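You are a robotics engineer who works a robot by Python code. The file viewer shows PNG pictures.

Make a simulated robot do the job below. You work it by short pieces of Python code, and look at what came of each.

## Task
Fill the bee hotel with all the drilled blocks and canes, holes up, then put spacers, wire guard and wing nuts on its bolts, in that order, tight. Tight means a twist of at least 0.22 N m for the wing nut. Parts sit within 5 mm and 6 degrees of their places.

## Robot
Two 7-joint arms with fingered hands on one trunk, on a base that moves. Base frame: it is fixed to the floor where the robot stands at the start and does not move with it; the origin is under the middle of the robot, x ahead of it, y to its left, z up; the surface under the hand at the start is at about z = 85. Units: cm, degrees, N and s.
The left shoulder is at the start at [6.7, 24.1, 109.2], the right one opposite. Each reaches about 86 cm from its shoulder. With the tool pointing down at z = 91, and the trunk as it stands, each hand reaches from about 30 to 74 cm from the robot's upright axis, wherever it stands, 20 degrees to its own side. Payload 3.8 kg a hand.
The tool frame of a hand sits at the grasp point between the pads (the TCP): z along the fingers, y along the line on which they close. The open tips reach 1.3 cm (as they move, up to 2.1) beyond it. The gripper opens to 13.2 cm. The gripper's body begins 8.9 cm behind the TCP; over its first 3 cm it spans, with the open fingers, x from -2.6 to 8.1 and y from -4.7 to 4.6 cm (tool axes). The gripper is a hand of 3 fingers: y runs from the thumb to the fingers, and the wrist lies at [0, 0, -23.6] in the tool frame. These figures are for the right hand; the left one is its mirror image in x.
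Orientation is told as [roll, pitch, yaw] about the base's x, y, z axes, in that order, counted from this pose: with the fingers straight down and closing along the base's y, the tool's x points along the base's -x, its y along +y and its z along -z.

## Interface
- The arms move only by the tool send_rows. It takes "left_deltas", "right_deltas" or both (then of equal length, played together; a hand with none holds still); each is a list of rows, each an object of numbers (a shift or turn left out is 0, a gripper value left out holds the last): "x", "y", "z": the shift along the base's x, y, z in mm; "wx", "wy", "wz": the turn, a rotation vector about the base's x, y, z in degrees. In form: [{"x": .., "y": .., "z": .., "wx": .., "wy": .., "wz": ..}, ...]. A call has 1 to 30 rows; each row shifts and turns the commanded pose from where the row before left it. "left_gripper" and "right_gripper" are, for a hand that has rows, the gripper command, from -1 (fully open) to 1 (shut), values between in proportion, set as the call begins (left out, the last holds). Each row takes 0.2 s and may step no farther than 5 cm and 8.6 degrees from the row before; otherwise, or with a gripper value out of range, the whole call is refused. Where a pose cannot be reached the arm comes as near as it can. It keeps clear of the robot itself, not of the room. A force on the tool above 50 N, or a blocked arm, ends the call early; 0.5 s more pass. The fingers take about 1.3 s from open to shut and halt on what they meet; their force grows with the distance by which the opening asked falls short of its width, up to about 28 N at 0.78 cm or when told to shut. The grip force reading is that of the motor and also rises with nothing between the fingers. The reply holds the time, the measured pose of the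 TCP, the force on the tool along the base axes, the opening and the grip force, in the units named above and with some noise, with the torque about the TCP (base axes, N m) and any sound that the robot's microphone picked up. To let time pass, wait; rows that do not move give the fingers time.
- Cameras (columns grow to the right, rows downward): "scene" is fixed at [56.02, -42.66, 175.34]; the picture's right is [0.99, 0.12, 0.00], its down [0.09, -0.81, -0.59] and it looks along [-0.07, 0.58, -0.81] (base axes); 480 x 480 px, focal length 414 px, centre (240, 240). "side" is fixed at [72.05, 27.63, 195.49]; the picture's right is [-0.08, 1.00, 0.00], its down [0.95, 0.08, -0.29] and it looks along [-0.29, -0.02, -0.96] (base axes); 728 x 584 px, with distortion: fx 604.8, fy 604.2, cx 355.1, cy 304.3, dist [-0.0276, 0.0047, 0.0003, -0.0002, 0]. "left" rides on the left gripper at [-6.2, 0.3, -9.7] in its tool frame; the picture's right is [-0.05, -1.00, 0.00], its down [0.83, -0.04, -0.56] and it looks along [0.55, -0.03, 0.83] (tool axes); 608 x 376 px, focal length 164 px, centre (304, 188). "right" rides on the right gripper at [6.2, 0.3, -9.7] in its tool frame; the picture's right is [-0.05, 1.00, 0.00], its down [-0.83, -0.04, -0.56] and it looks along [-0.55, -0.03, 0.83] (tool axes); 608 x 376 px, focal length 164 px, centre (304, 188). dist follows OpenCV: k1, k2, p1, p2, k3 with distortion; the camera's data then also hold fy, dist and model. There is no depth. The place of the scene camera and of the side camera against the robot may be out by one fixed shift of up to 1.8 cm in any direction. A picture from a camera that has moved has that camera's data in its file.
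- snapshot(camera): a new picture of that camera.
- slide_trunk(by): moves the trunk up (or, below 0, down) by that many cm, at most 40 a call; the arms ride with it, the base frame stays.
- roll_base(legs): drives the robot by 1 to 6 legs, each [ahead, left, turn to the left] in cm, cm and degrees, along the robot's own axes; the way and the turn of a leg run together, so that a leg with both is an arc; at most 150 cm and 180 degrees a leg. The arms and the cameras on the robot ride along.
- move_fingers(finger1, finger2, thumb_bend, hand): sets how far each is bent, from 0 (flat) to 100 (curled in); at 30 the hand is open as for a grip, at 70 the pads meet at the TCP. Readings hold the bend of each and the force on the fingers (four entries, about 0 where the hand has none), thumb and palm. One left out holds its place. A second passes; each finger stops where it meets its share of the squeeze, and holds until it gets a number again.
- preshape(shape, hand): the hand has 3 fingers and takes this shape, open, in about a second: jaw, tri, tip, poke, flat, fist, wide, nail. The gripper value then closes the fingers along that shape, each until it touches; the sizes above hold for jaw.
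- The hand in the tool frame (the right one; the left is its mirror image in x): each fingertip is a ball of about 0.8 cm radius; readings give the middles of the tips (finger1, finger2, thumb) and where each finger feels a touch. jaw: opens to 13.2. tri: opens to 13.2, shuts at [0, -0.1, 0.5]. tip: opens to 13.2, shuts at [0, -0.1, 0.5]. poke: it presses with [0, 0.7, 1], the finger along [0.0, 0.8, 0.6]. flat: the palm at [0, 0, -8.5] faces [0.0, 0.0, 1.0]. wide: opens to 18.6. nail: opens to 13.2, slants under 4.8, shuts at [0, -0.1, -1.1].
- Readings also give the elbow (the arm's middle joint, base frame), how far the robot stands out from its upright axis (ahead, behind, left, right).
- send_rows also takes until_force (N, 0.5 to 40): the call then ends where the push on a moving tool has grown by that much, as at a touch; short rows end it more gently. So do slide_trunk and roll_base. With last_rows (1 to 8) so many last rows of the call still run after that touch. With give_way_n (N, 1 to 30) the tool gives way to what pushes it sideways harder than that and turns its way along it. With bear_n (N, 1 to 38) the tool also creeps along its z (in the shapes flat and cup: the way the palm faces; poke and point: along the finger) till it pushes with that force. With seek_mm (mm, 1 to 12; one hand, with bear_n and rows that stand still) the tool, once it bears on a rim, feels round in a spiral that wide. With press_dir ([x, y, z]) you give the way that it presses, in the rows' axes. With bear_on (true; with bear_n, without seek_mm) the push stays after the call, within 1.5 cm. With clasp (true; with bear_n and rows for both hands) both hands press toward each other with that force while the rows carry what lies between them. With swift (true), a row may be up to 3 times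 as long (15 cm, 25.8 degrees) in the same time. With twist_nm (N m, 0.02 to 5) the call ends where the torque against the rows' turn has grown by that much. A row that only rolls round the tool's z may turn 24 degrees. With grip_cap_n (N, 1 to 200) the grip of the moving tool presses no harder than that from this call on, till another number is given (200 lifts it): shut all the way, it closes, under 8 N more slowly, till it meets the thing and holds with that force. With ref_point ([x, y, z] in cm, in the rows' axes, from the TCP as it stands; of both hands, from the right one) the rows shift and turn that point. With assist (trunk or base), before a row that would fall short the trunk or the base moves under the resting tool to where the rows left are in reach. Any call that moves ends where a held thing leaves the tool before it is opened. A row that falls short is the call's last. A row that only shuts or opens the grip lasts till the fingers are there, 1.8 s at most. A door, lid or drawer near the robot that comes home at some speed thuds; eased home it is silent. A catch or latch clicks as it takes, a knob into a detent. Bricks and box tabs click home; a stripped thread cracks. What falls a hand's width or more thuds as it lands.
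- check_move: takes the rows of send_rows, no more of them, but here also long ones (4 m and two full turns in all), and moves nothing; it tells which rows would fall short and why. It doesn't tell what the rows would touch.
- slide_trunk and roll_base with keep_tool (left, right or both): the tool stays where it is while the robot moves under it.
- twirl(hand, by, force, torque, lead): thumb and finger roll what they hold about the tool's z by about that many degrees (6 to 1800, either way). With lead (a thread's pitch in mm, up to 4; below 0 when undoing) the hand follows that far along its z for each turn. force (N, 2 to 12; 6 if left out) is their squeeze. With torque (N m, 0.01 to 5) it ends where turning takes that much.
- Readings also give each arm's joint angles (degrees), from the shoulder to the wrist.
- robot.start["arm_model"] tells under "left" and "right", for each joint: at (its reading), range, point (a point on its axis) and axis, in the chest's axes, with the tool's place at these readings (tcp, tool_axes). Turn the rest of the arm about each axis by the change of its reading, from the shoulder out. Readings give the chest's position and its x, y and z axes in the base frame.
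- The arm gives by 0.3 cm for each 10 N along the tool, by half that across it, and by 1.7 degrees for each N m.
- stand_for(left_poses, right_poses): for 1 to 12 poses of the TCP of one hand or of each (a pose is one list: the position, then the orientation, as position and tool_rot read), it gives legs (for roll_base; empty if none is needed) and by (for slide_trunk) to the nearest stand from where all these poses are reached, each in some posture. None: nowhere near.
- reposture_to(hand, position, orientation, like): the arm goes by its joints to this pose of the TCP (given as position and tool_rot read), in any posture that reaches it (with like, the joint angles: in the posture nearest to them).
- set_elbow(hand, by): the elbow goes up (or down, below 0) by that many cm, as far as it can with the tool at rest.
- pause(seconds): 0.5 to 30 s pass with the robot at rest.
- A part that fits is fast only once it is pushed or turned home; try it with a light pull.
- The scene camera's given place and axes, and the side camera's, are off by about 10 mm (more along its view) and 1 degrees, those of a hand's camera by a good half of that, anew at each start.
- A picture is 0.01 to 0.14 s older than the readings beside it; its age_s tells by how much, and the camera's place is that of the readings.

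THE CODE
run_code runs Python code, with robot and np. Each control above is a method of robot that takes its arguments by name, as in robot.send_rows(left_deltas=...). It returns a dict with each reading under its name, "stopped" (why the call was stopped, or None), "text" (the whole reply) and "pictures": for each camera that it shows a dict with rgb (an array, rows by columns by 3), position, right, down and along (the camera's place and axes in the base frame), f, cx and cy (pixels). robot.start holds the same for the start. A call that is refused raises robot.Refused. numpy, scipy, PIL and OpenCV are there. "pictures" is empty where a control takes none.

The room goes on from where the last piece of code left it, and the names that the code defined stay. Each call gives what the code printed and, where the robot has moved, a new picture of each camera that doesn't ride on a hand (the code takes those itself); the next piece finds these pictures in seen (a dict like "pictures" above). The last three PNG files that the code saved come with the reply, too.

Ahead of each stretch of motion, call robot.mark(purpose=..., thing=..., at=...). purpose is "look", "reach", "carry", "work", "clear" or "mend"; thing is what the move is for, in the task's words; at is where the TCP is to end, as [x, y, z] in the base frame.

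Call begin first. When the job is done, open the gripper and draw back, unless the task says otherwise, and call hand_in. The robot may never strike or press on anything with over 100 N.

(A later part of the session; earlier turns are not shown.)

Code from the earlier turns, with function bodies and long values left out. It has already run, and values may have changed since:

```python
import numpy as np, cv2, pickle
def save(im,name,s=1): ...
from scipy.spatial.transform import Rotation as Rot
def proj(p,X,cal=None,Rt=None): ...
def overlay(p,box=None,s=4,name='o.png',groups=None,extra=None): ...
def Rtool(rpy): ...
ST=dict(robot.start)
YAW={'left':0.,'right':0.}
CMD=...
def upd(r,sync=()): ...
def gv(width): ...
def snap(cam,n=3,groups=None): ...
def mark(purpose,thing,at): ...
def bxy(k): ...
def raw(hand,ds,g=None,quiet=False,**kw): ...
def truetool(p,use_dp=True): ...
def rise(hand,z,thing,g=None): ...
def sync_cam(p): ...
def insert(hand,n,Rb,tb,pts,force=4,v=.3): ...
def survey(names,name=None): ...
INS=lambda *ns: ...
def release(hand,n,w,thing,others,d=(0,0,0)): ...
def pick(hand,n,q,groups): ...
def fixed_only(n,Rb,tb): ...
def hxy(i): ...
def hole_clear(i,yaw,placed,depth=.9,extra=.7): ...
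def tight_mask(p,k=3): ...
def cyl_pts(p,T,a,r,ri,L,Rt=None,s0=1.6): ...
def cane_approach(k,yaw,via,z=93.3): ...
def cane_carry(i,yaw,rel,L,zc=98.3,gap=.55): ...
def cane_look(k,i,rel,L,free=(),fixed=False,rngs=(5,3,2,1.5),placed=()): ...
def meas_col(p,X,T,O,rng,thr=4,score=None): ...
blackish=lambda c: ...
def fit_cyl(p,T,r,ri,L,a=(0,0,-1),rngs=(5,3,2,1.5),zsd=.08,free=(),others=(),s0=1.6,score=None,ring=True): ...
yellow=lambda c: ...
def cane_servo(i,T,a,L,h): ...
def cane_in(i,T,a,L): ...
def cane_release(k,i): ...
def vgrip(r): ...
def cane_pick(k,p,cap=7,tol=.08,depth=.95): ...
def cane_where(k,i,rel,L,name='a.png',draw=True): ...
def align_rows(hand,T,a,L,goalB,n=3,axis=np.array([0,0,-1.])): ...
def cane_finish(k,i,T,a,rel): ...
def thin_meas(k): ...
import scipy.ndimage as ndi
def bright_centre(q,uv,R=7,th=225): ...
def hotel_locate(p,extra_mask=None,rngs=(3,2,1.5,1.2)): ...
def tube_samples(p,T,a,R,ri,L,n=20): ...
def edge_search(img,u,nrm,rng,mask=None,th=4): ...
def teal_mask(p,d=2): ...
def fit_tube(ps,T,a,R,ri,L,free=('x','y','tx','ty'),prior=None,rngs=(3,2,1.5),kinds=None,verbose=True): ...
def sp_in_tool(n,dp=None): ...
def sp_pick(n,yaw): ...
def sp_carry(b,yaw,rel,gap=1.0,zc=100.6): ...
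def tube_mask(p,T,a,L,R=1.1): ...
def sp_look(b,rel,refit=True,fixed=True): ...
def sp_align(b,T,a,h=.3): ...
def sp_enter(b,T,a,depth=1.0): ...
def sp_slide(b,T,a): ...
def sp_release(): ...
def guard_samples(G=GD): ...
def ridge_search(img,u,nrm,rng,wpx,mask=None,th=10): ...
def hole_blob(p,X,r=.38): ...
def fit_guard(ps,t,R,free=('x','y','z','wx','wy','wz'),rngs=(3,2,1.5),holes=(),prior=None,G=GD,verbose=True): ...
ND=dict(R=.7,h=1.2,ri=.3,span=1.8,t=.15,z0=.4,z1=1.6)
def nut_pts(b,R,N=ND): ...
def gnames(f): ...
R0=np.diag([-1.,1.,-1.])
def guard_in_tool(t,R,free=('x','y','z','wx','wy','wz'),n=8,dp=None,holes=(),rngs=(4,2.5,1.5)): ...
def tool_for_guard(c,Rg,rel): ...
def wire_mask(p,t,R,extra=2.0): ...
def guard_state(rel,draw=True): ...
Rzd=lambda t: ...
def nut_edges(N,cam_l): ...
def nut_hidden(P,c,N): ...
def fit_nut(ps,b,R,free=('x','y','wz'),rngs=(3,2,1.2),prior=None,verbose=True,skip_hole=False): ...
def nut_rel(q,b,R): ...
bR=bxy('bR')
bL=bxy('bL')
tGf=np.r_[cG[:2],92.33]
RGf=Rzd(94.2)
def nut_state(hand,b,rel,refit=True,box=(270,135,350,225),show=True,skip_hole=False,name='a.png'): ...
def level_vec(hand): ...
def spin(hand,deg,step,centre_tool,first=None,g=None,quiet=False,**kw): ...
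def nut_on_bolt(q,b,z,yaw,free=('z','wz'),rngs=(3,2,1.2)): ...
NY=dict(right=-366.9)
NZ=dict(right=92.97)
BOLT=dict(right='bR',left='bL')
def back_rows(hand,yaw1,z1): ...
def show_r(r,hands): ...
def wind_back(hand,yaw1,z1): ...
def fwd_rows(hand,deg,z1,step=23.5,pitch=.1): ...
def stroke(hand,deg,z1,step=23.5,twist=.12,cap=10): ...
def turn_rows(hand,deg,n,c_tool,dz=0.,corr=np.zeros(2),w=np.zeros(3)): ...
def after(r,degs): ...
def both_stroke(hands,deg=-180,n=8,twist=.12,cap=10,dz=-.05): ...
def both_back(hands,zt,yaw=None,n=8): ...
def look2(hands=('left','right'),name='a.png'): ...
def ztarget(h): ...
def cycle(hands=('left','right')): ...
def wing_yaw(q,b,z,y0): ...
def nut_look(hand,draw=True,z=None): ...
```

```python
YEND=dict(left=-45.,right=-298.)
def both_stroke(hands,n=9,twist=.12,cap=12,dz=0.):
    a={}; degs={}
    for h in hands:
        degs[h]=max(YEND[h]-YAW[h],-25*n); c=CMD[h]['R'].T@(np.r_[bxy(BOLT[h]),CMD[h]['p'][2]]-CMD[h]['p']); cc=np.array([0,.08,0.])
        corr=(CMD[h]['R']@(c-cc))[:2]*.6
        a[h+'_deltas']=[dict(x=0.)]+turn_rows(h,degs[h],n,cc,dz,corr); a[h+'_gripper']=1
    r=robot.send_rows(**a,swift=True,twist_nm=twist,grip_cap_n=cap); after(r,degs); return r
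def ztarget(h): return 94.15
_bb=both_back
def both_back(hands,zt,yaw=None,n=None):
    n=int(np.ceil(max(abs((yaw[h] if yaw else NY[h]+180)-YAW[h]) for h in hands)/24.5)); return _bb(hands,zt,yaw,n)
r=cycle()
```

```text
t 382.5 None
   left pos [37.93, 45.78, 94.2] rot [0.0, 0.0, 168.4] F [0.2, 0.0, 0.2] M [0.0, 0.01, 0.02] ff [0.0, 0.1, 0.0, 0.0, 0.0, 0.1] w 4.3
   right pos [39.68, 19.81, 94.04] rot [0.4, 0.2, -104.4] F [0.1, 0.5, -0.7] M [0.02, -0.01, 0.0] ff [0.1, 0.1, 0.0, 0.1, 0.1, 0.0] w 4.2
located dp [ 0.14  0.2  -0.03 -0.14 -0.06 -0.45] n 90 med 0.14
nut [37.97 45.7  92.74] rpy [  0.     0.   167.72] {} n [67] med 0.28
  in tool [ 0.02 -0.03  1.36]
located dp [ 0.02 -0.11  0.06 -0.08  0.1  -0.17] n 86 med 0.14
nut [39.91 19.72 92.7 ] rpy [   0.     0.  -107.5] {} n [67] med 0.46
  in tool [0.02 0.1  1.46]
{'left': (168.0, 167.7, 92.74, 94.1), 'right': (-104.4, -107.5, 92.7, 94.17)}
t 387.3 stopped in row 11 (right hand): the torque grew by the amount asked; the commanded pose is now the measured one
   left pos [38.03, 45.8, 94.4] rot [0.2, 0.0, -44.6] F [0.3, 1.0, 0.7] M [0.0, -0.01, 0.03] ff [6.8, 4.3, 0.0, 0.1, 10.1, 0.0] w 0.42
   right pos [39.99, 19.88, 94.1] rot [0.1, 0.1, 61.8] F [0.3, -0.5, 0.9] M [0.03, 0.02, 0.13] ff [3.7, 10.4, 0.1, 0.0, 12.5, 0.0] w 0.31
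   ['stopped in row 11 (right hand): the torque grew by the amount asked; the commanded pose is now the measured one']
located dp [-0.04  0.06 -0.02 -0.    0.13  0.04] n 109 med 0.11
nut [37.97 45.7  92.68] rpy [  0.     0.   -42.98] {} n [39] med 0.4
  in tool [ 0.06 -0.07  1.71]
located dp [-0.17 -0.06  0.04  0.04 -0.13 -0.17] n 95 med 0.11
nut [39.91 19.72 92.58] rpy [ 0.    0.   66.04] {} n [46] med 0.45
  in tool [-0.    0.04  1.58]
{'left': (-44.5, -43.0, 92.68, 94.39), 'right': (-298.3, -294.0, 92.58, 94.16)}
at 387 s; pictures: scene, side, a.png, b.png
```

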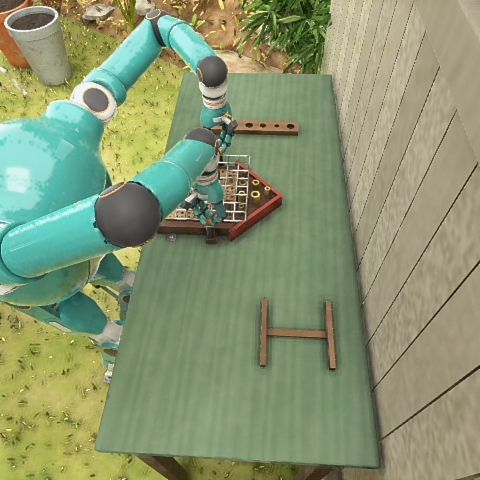

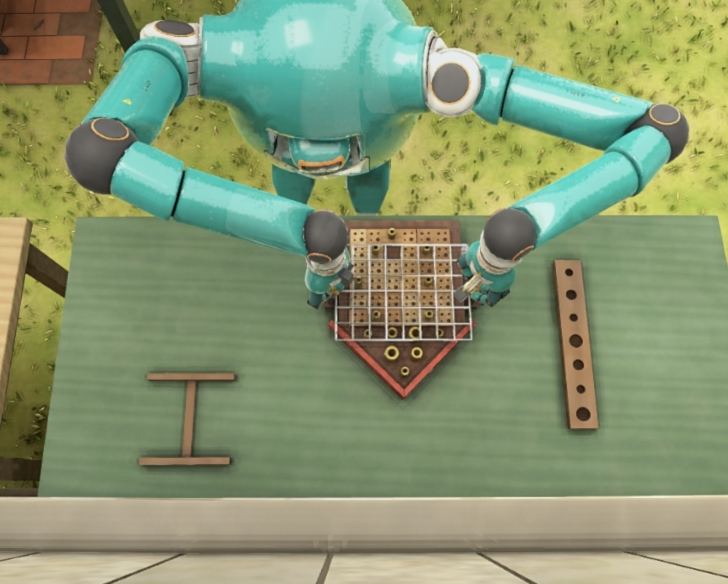

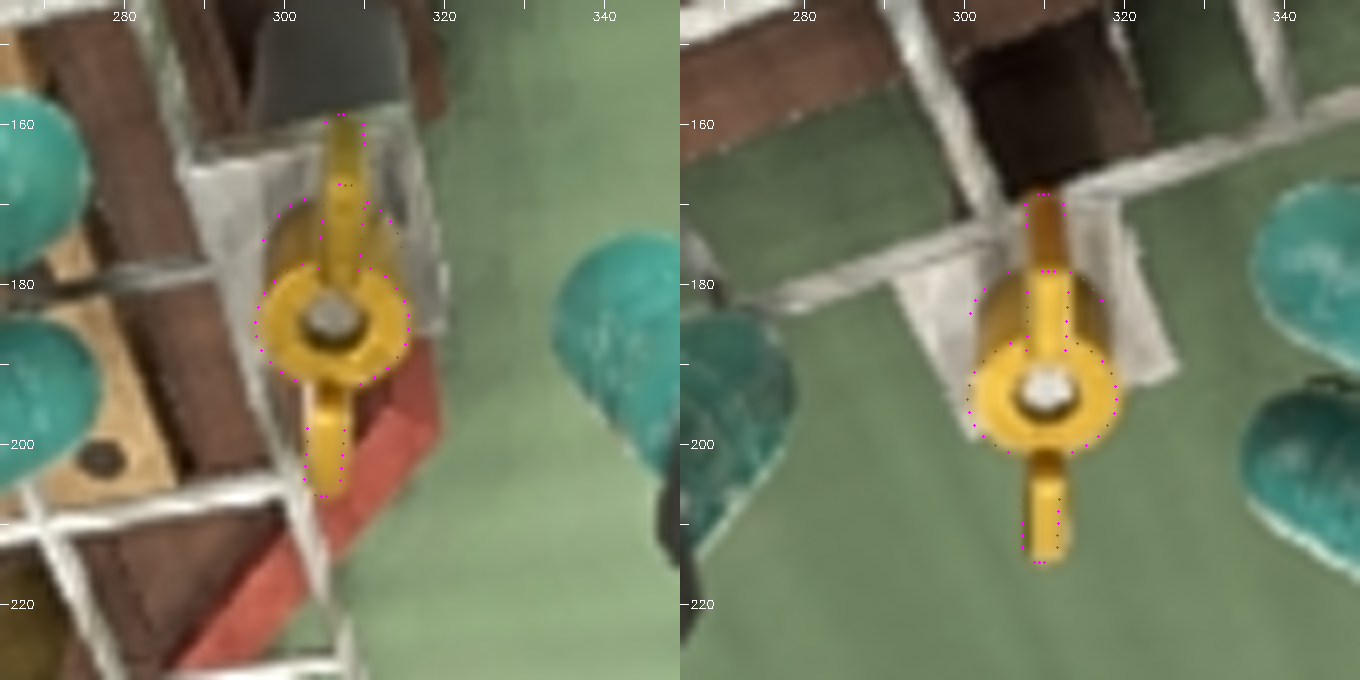

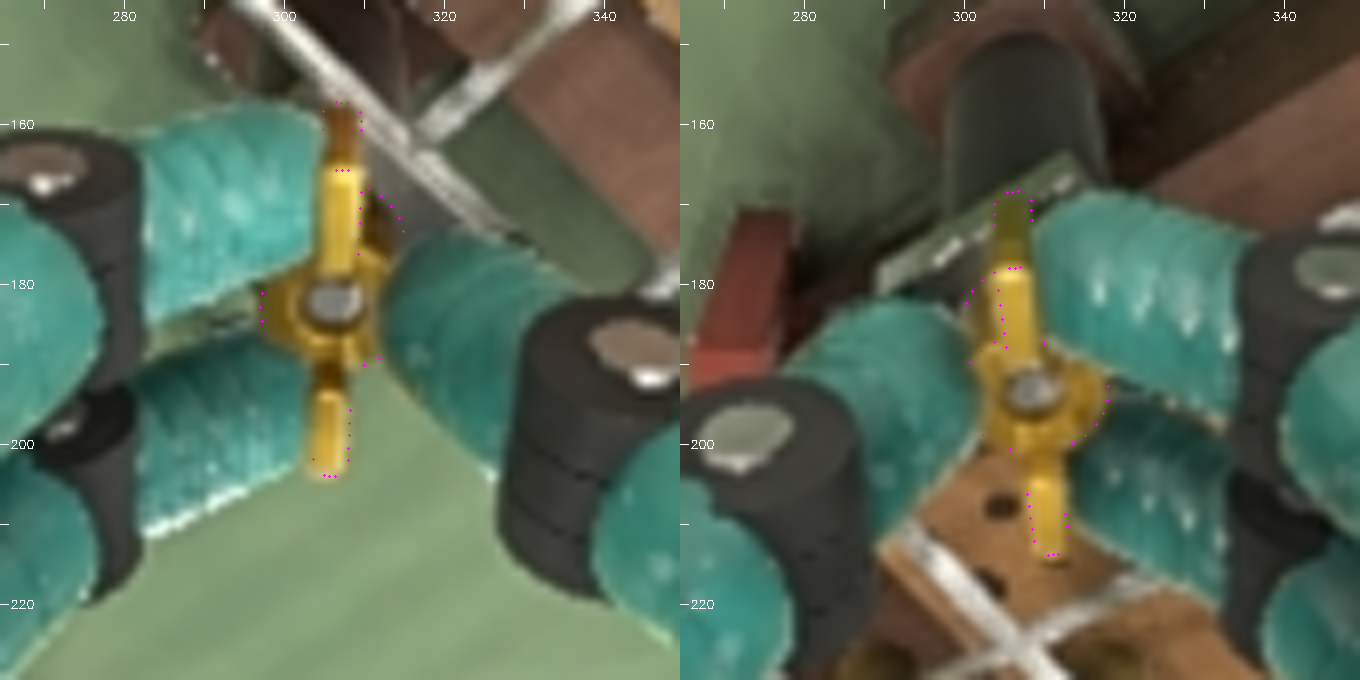

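```python
def tighten(hand,deg,step,twist,cap=None,dz=0.,lead=2):
    n=int(round(abs(deg)/step)); rows=[dict(x=0.)]*lead+[dict(wz=float(deg/n),z=float(dz*10) if i==0 else 0.) for i in range(n)]
    ref=np.r_[bxy(BOLT[hand])-CMD[hand]['p'][:2],0]; kw=dict(grip_cap_n=cap) if cap else {}
    r=robot.send_rows(**{hand+'_deltas':rows,hand+'_gripper':1},twist_nm=twist,ref_point=[float(x) for x in ref],**kw); after(r,{hand:deg}); print('   tips',ST[hand+'_fingertips'],ST.get(hand+'_touch')); return r
mark('work','wing nut',[*bR,94.1])
r=tighten('right',-24,2,.14,cap=24,dz=-.04)
look2(('right',))
```

```text
t 391.2 stopped in row 14 (right hand): the torque grew by the amount asked; the commanded pose is now the measured one
   right pos [40.02, 19.75, 94.12] rot [0.2, 0.0, 39.4] F [0.8, -0.6, 1.1] M [0.08, -0.03, 0.24] ff [8.5, 15.6, 0.1, 0.0, 24.6, 0.0] w 0.3
   ['stopped in row 14 (right hand): the torque grew by the amount asked; the commanded pose is now the measured one']
   tips [[1.18, 0.64, 0.37], [-1.22, 1.04, 0.62], [0.05, -1.07, 0.38]] [[0.9, 0.3, 0.42], [-1.19, 0.49, 0.64], [0.09, -0.52, 0.45]]
located dp [ 0.04  0.03  0.05  0.04 -0.11 -0.07] n 119 med 0.11
nut [39.91 19.72 92.62] rpy [ 0.  0. 48.] {} n [37] med 0.44
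  in tool [0.02 0.09 1.51]
{'right': (-320.6, -312.0, 92.62, 94.12)}
at 391 s; pictures: scene, side, a.png
```

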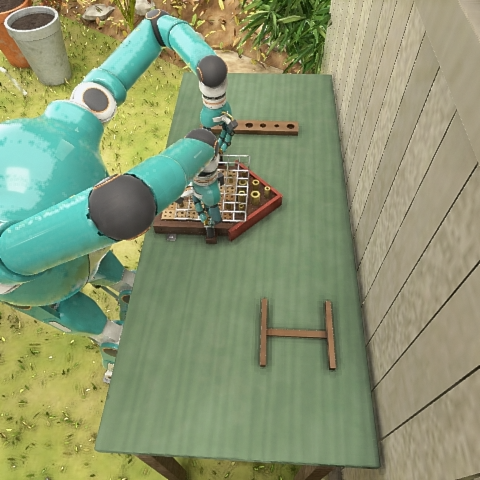

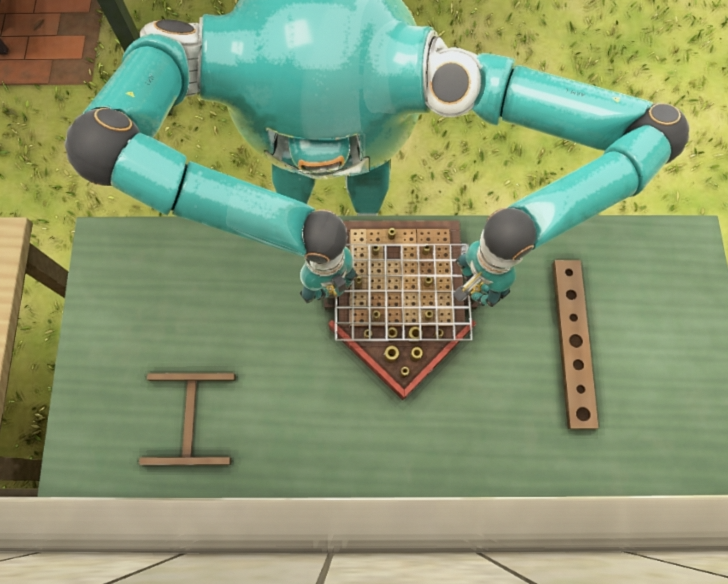

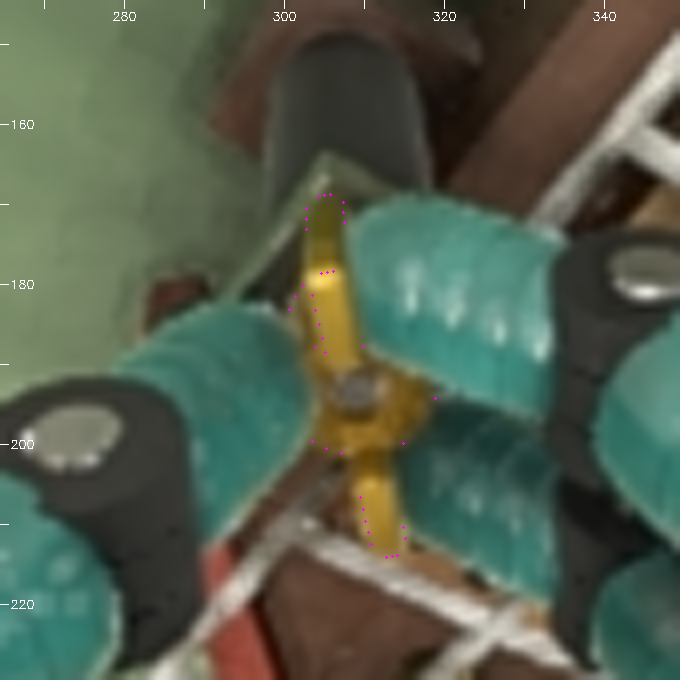

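```python
r=tighten('right',-20,2,.11,cap=28,lead=1)
look2(('right',))
```

```text
t 394.7 None
   right pos [39.99, 19.7, 94.13] rot [0.5, 0.0, 20.0] F [-0.3, -1.2, -0.2] M [0.06, 0.01, 0.3] ff [9.5, 22.8, 0.1, 0.0, 29.0, 0.0] w 0.33
   tips [[1.18, 0.64, 0.37], [-1.22, 1.04, 0.62], [0.05, -1.07, 0.38]] [[0.92, 0.27, 0.42], [-1.28, 0.55, 0.84], [0.13, -0.46, 0.33]]
located dp [-0.04 -0.05 -0.02 -0.01 -0.04  0.1 ] n 104 med 0.1
nut [39.91 19.72 92.65] rpy [ 0.    0.   29.48] {} n [38] med 0.41
  in tool [0.02 0.11 1.49]
{'right': (-339.9, -330.5, 92.65, 94.14)}
at 395 s; pictures: scene, side, a.png
```

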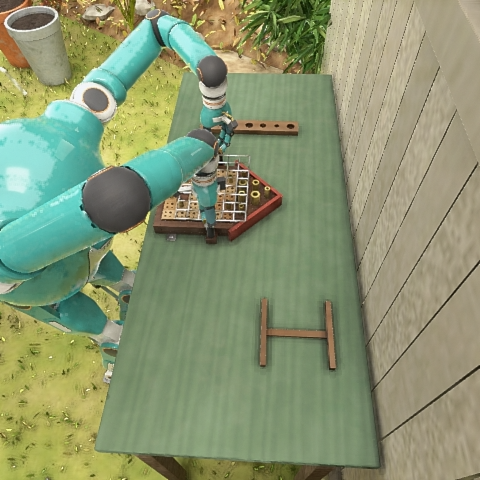

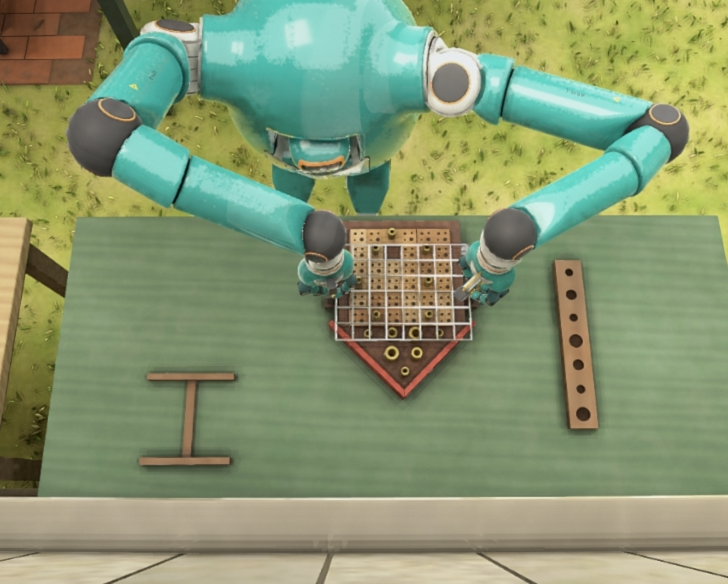

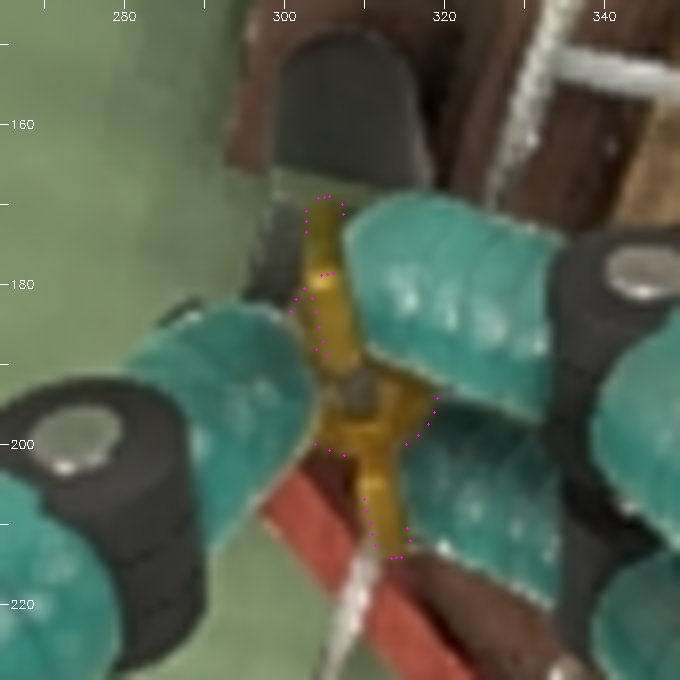

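```python
x=robot.snapshot(camera='right'); print([k for k in x.keys()]); print(x['text'][:600])
def wrench(hand,n=12):
    Ms=[];Fs=[];Ts=[];FF=[]
    for i in range(n):
        x=robot.snapshot(camera=hand)
        if hand+'_moment' not in x: return None
        Ms.append(x[hand+'_moment']); Fs.append(x[hand+'_force']); FF.append(x[hand+'_finger forces'])
        if len(x.get(hand+'_touch',[]))==3: Ts.append(x[hand+'_touch'])
    print(hand,'M',np.mean(Ms,0).round(3),'sd',np.std(Ms,0).round(3),'F',np.mean(Fs,0),'ff',np.mean(FF,0),'touch',np.mean(Ts,0) if Ts else None); return np.mean(Ms,0)
wrench('right'); wrench('left')
```

```text
['stopped', 'text', 'taken', 'pictures']
taken
at 395 s; pictures: none, as the robot has not moved
```

```python
def wrench(hands,n=4):
    R_=[robot.pause(seconds=.5) for i in range(n)]; upd(R_[-1])
    for h in hands:
        Ms=np.array([x[h+'_moment'] for x in R_]); T_=[x[h+'_touch'] for x in R_ if len(x.get(h+'_touch',[]))==3]
        print(h,'M',Ms.mean(0).round(3),'Mz',Ms[:,2],'F',np.mean([x[h+'_mean force'] for x in R_],0),'ff',np.mean([x[h+'_finger forces'] for x in R_],0),'\n touch',np.mean(T_,0).round(2).tolist() if T_ else None,'tips',R_[-1][h+'_fingertips'])
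wrench(('right','left'))
```

```text
right M [0.08 0.01 0.29] Mz [0.31 0.3  0.28 0.27] F [-0.24 -0.59  0.1 ] ff [ 9.7  22.23  0.    0.03 29.22  0.05] 
 touch [[0.96, 0.34, 0.48], [-1.2, 0.58, 0.72], [0.11, -0.5, 0.37]] tips [[1.25, 0.68, 0.53], [-1.22, 1.04, 0.62], [0.05, -1.07, 0.38]]
left M [-0.   -0.02  0.03] Mz [0.02 0.04 0.04 0.01] F [1.09 1.04 0.31] ff [ 8.05  5.75  0.    0.03 12.18  0.03] 
 touch [[-1.11, 0.22, 0.62], [1.12, 0.14, 0.49], [-0.02, -0.73, 0.4]] tips [[-1.19, 0.49, 0.62], [1.15, 0.51, 0.65], [0.07, -1.14, 0.41]]
at 397 s; pictures: scene, side
```

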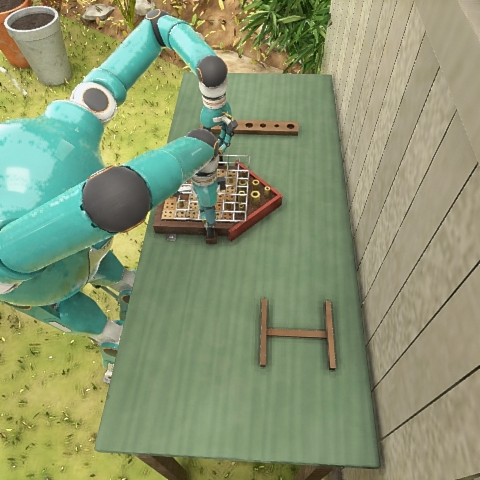

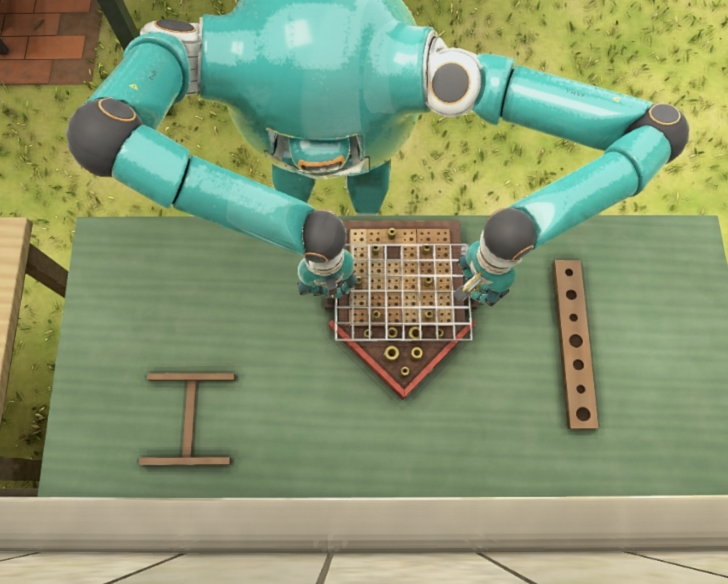

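```python
r=tighten('right',-16,2,.09,dz=.1,lead=0)
look2(('right',)); wrench(('right',),2)
```

```text
t 398.8 None
   right pos [39.86, 19.72, 94.19] rot [0.4, -0.1, 4.0] F [-3.6, -2.7, 0.9] M [0.08, 0.03, 0.26] ff [4.9, 23.0, 0.0, 0.0, 27.0, 0.0] w 0.28
   tips [[1.18, 0.51, 0.4], [-1.17, 1.16, 0.62], [0.05, -1.07, 0.38]] [[0.81, 0.03, 0.36], [-1.26, 0.86, 0.64], [-0.27, -0.57, 0.41]]
located dp [-0.02 -0.17  0.03 -0.1  -0.04  0.34] n 111 med 0.09
nut [39.91 19.72 92.62] rpy [ 0.    0.   24.58] {} n [29] med 0.44
  in tool [-0.11  0.11  1.58]
{'right': (-355.7, -335.4, 92.62, 94.2)}
right M [0.09 0.01 0.28] Mz [0.27 0.3 ] F [-3.45 -1.28 -0.12] ff [ 4.7  22.6   0.05  0.   26.7   0.1 ] 
 touch [[0.87, -0.01, 0.38], [-1.27, 0.82, 0.6], [-0.22, -0.6, 0.36]] tips [[1.18, 0.51, 0.4], [-1.17, 1.16, 0.62], [0.05, -1.07, 0.38]]
at 400 s; pictures: scene, side, a.png
```

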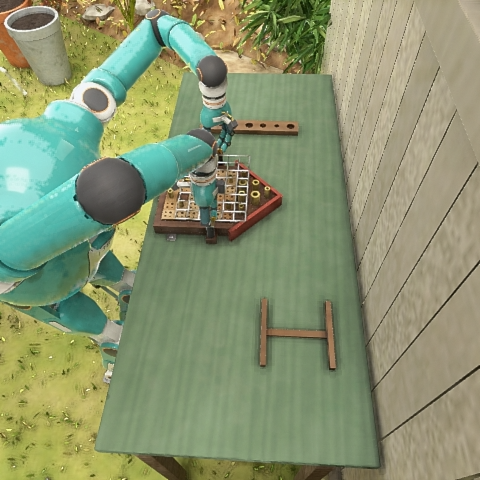

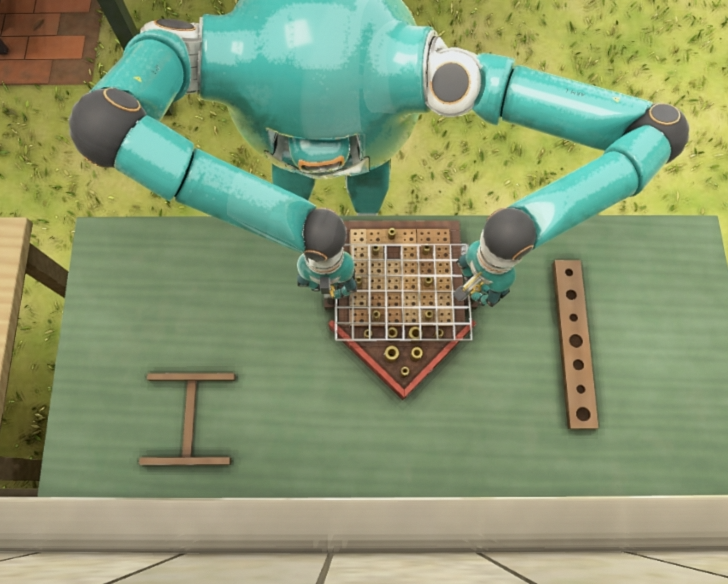

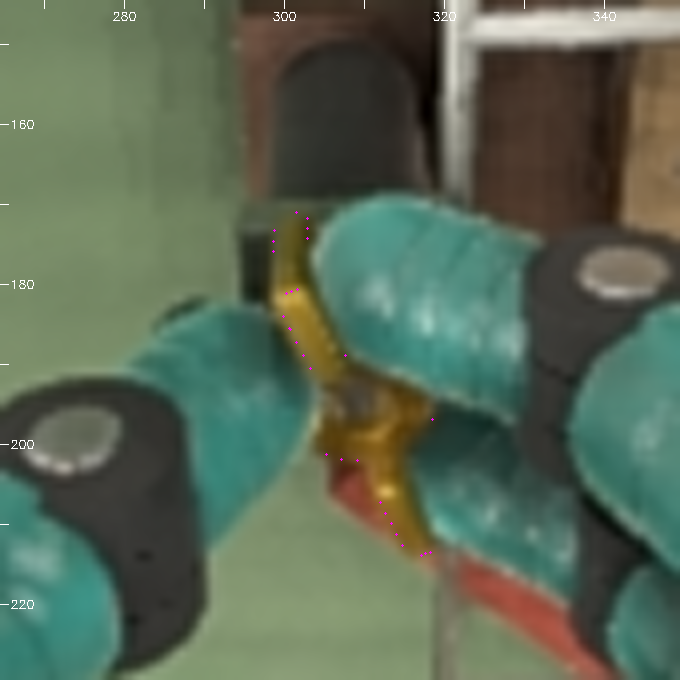

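```python
r=tighten('right',-18,1.5,.08,lead=0)
look2(('right',)); wrench(('right',),2); print(ST['right_joint angles'])
```

```text
t 401.7 stopped in row 4 (right hand): the torque grew by the amount asked; the commanded pose is now the measured one
   right pos [39.82, 19.6, 94.12] rot [0.5, -0.1, -0.5] F [-1.1, -0.1, -0.1] M [0.06, -0.03, 0.25] ff [3.3, 21.8, 0.0, 0.0, 25.4, 0.0] w 0.28
   ['stopped in row 4 (right hand): the torque grew by the amount asked; the commanded pose is now the measured one']
   tips [[1.25, 0.38, 0.38], [-1.17, 1.35, 0.62], [0.05, -1.07, 0.38]] [[0.89, -0.13, 0.39], [-1.28, 0.71, 0.58], [-0.08, -0.52, 0.35]]
located dp [ 0.07  0.03 -0.01 -0.12  0.04  0.04] n 113 med 0.1
nut [39.91 19.72 92.64] rpy [ 0.    0.   22.22] {} n [30] med 0.29
  in tool [-0.2   0.09  1.56]
{'right': (-360.5, -337.8, 92.64, 94.2)}
right M [0.1  0.01 0.28] Mz [0.25 0.31] F [-1.27 -0.74 -0.18] ff [ 3.3  21.9   0.05  0.05 25.35  0.  ] 
 touch [[0.86, -0.05, 0.4], [-1.25, 0.82, 0.56], [-0.11, -0.5, 0.36]] tips [[1.25, 0.38, 0.38], [-1.17, 1.35, 0.62], [0.05, -1.07, 0.38]]
[152.2, 33.4, -112.5, 104.2, -51.7, 57.9, 171.3]
at 403 s; pictures: scene, side, a.png
```

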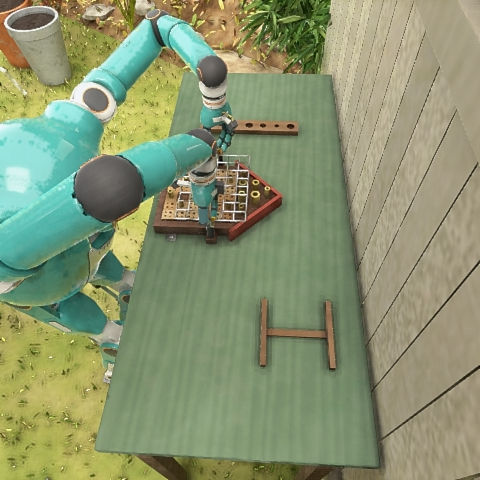

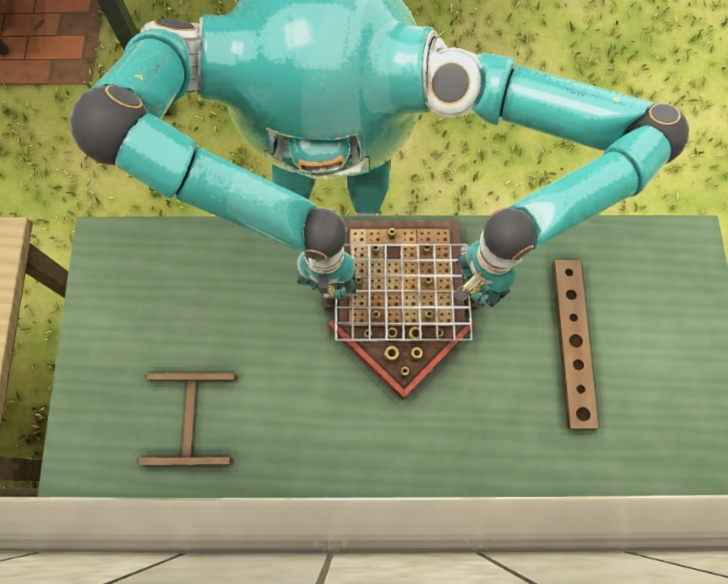

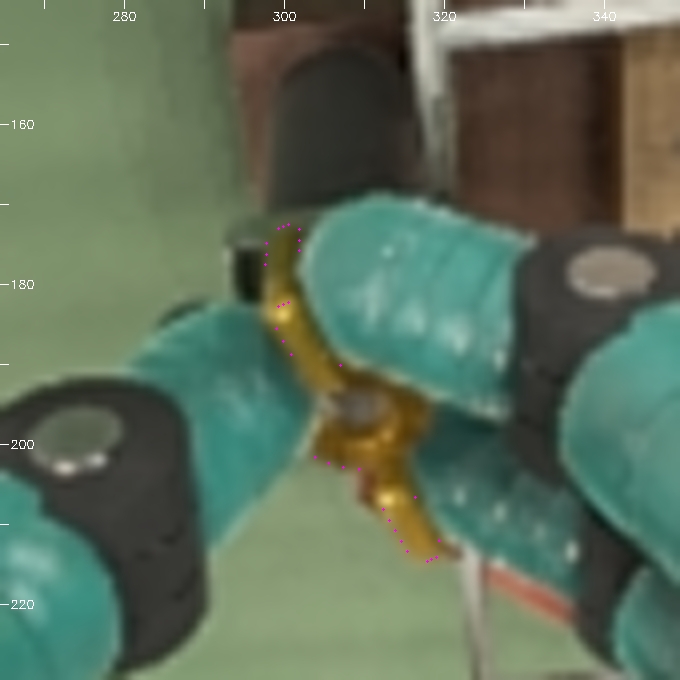

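```python
NC=np.array([.22,.08,0]); mark('work','wing nut',[*bL,94.15])
q,im=nut_look('left',draw=False)
r=both_back(('left',),dict(left=94.17)); assert not r['stopped']
look2(('left',))
```

```text
located dp [-0.03  0.06 -0.01 -0.01  0.13  0.06] n 110 med 0.12
nut [37.97 45.7  92.67] rpy [  0.     0.   -42.96] {} n [48] med 0.45
  in tool [ 0.04 -0.07  1.75]
t 405.6 None
   left pos [37.88, 46.2, 94.19] rot [0.0, 0.0, 137.1] F [1.0, -0.6, 0.2] M [0.01, 0.02, -0.01] ff [0.1, 0.0, 0.0, 0.1, 0.1, 0.0] w 4.38
located dp [-0.19  0.11 -0.02  0.15 -0.28  0.11] n 96 med 0.47
nut [37.97 45.7  92.62] rpy [  0.     0.   137.44] {} n [67] med 0.26
  in tool [0.39 0.11 1.52]
{'left': (137.3, 137.4, 92.62, 94.14)}
at 406 s; pictures: scene, side, a.png
```

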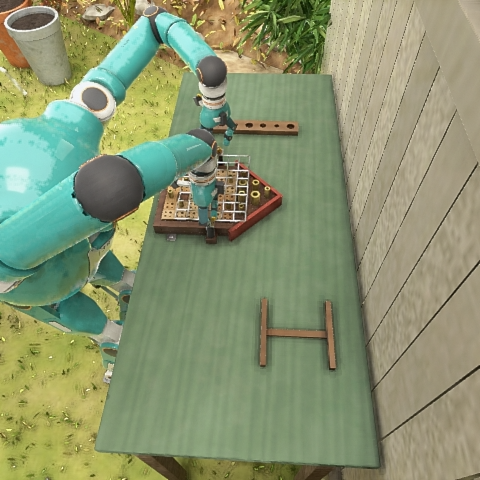

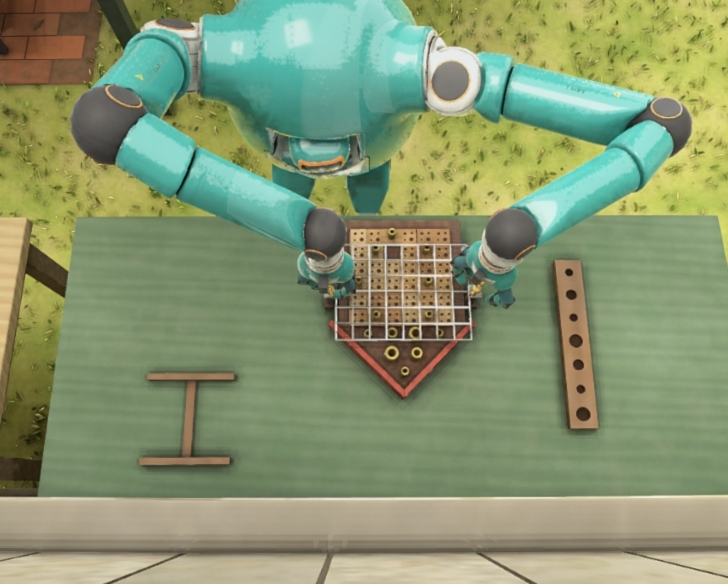

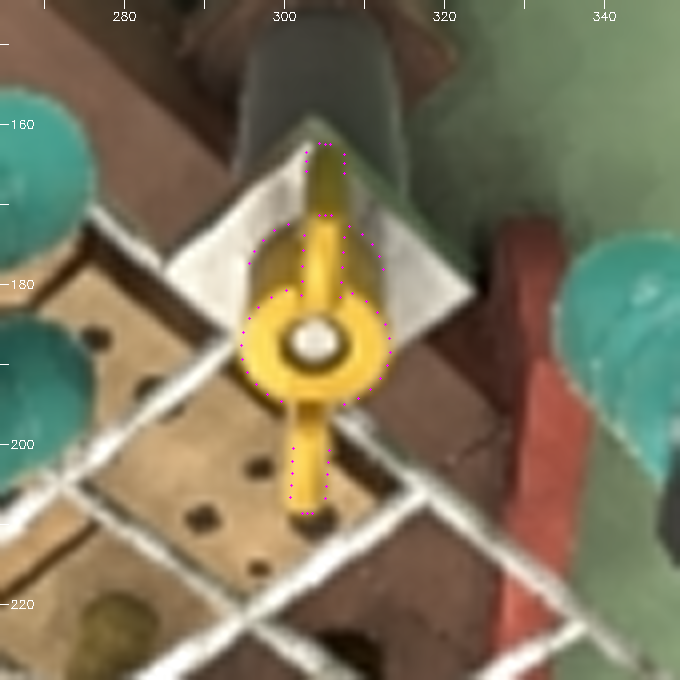

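```python
d=CMD['left']['R']@np.array([.1,0,0]); r=raw('left',[[d[0],d[1],0]],g=gv(2.2),quiet=True)
CMD['left']['p'][2]=94.15
r=tighten('left',-200,12.5,.11,cap=14,lead=2)
look2(('left',))
```

```text
t 412.0 stopped in row 18 (left hand): the torque grew by the amount asked; the commanded pose is now the measured one
   left pos [37.91, 45.64, 94.07] rot [0.3, 0.5, -62.5] F [0.2, -0.1, -0.1] M [0.0, -0.07, 0.11] ff [8.9, 8.0, 0.0, 0.0, 15.4, 0.0] w 0.02
   ['stopped in row 18 (left hand): the torque grew by the amount asked; the commanded pose is now the measured one']
   tips [[-1.19, 0.73, 0.57], [1.21, 0.74, 0.46], [-0.06, -0.94, 0.37]] [[-1.28, 0.38, 0.51], [0.97, 0.43, 0.8], [0.03, -0.48, 0.36]]
located dp [-0.06  0.17 -0.09 -0.03  0.09  0.06] n 81 med 0.14
nut [37.97 45.7  92.61] rpy [  0.     0.   -59.38] {} n [30] med 0.38
  in tool [0.13 0.15 1.47]
{'left': (-62.4, -59.4, 92.61, 94.08)}
at 412 s; pictures: scene, side, a.png
```

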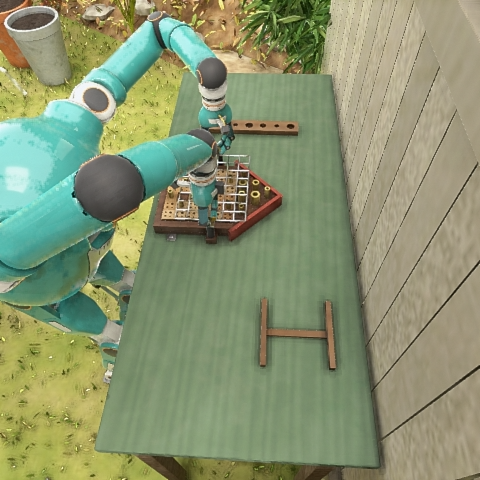

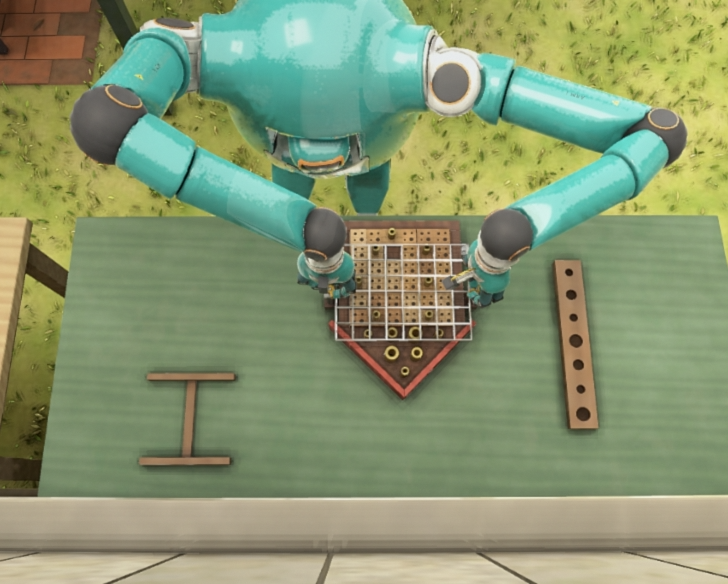

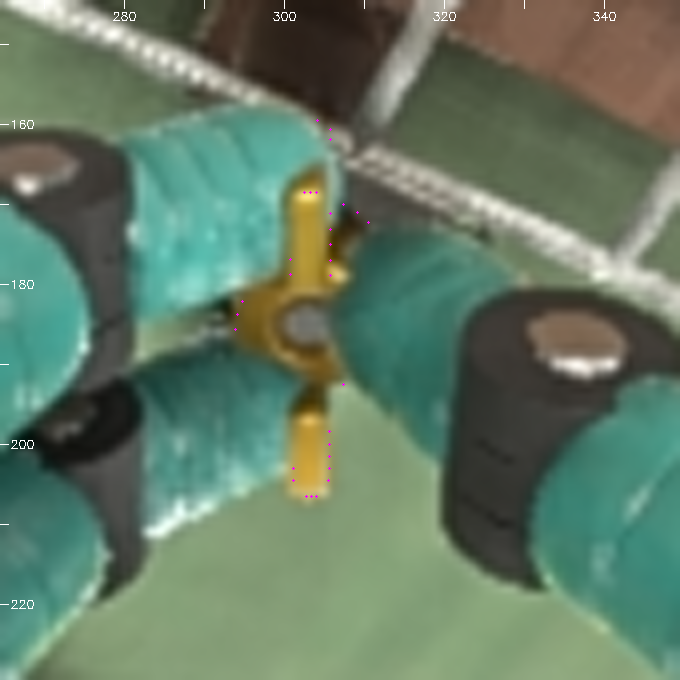

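```python
NC=np.array([.04,.08,0])
r=both_back(('left',),dict(left=94.17)); assert not r['stopped']
look2(('left',))
```

```text
t 415.3 None
   left pos [38.08, 45.89, 94.09] rot [-0.4, 0.1, 120.8] F [-0.7, -0.9, -0.6] M [0.01, 0.05, 0.0] ff [0.1, 0.1, 0.0, 0.0, 0.0, 0.0] w 4.21
located dp [ 0.04  0.21  0.01 -0.06 -0.06 -0.48] n 95 med 0.12
nut [37.97 45.7  92.57] rpy [  0.     0.   119.19] {} n [65] med 0.34
  in tool [0.08 0.16 1.64]
{'left': (120.2, 119.2, 92.57, 94.21)}
at 415 s; pictures: scene, side, a.png
```

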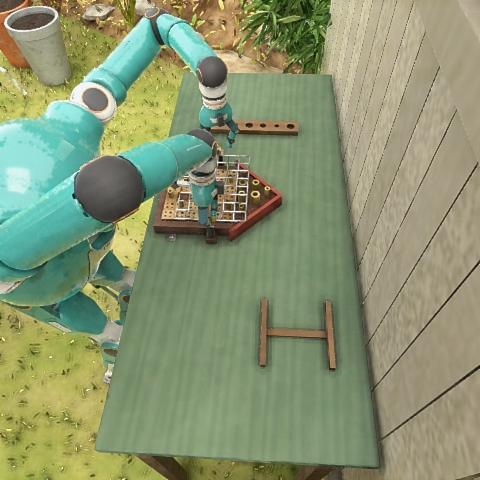

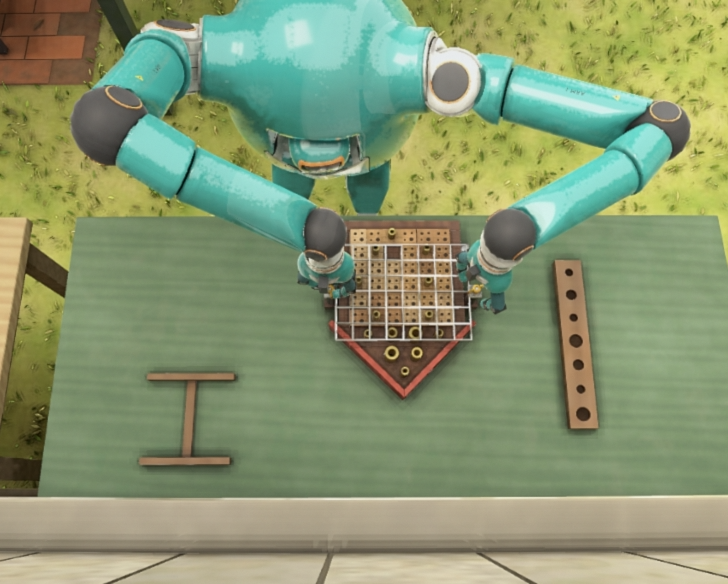

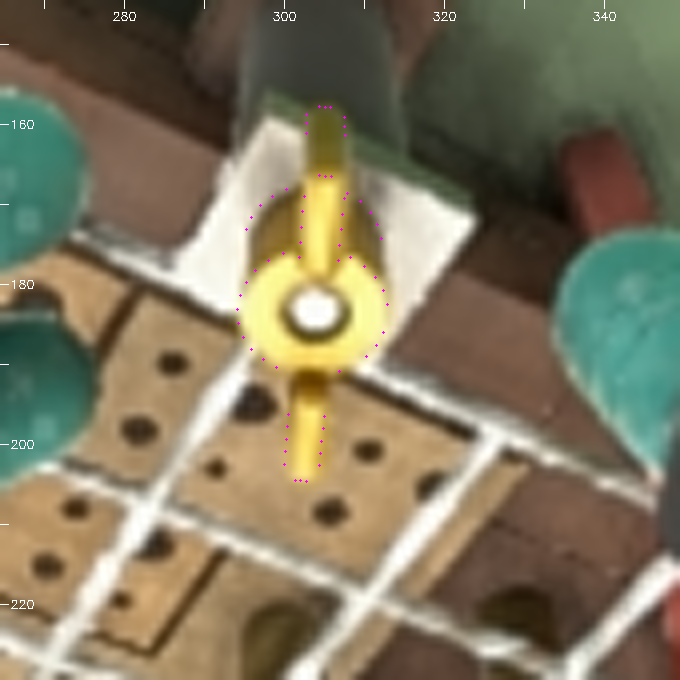

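```python
r=raw('left',[[0,0,-.06]],g=gv(2.2),quiet=True)
r=tighten('left',-110,5,.29,cap=26,lead=2)
look2(('left',))
```

```text
t 424.1 stopped in row 19 (left hand): the torque grew by the amount asked; the commanded pose is now the measured one
   left pos [37.9, 45.34, 94.23] rot [0.0, 0.4, 39.3] F [-3.3, -2.6, 2.4] M [-0.01, 0.12, 0.15] ff [14.7, 8.8, 0.0, 0.0, 26.3, 0.0] w 0.08
   ['stopped in row 19 (left hand): the torque grew by the amount asked; the commanded pose is now the measured one']
   tips [[-1.15, 1.11, 0.72], [1.2, -0.09, 0.1], [0.02, -0.6, 0.22]] [[-1.19, 1.01, 0.61], [0.74, -0.3, 0.88], [0.13, -0.37, 0.23]]
located dp [ 0.15  0.04  0.04 -0.01  0.1   0.01] n 73 med 0.1
nut [37.97 45.7  92.63] rpy [ 0.   0.  69.5] {} n [32] med 0.33
  in tool [-0.39  0.33  1.59]
{'left': (39.3, 69.5, 92.63, 94.23)}
at 424 s; pictures: scene, side, a.png
```

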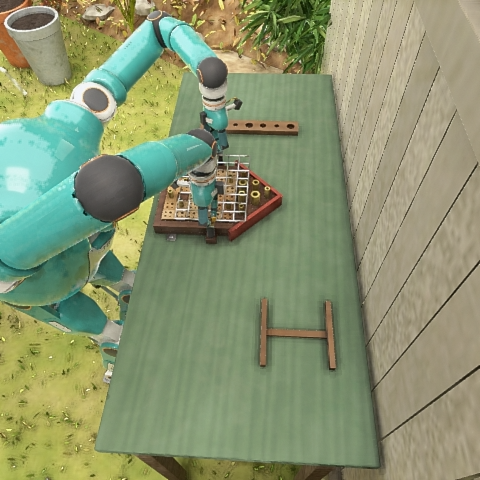

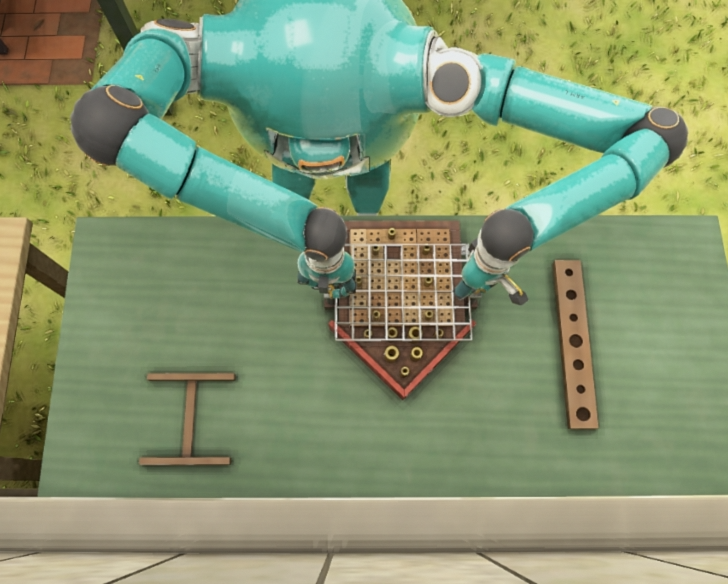

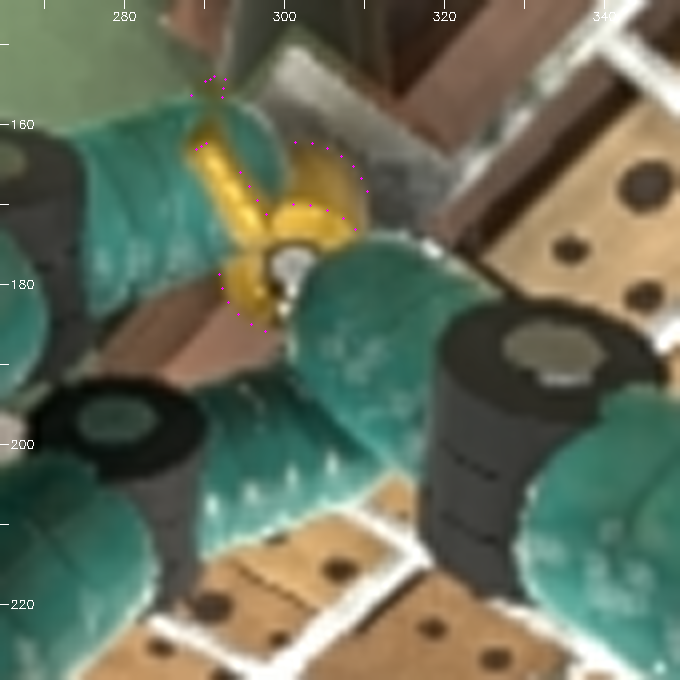

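```python
def couple_pose(hand,lag=35,z=94.13,back=0):
    yaw1=NY[hand]+back-lag; R1=Rtool([0,0,yaw1]); p1=np.r_[bxy(BOLT[hand])-(R1@np.array([-.6,-.03,0]))[:2],z]; return p1,yaw1
def open_to(hand,p1,yaw1,width=4.3):
    d=p1-CMD[hand]['p']; deg=yaw1-YAW[hand]; w=level_vec(hand); n=max(2,int(np.ceil(abs(deg)/24)))
    rows=[dict(x=0.),dict(x=0.)]+[dict(x=float(d[0]*10/n),y=float(d[1]*10/n),z=float(d[2]*10/n),wx=float(w[0]) if i==0 else 0.,wy=float(w[1]) if i==0 else 0.,wz=float(deg/n)) for i in range(n)]
    kw=dict(swift=True) if abs(deg)/n>8 else {}
    r=robot.send_rows(**{hand+'_deltas':rows,hand+'_gripper':gv(width)},grip_cap_n=16,**kw); after(r,{hand:deg}); return r
mark('work','wing nut',[*bL,94.13])
p1,y1=couple_pose('left'); print(p1,y1)
r=open_to('left',p1,y1,3.6); assert not r['stopped']
look2(('left',)); print(ST['left_fingertips'],ST['left_bend'])
```

```text
[37.46 45.39 94.13] 34.49902363497057
t 426.7 None
   left pos [37.51, 45.53, 94.03] rot [0.1, -0.4, 34.4] F [-0.6, -1.0, -1.4] M [0.01, 0.0, -0.01] ff [0.1, 0.0, 0.0, 0.0, 0.0, 0.0] w 3.55
located dp [ 0.    0.08 -0.1   0.03 -0.14  0.47] n 89 med 0.14
nut [37.97 45.7  92.54] rpy [ 0.    0.   71.71] {} n [64] med 0.25
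  in tool [-0.46 -0.02  1.6 ]
{'left': (34.8, 71.7, 92.54, 94.13)}
[[-1.15, 2.66, 0.66], [1.15, 2.65, 0.52], [0.01, -2.68, 0.43]] [59.0, 59.0, 59.0]
at 427 s; pictures: scene, side, a.png
```

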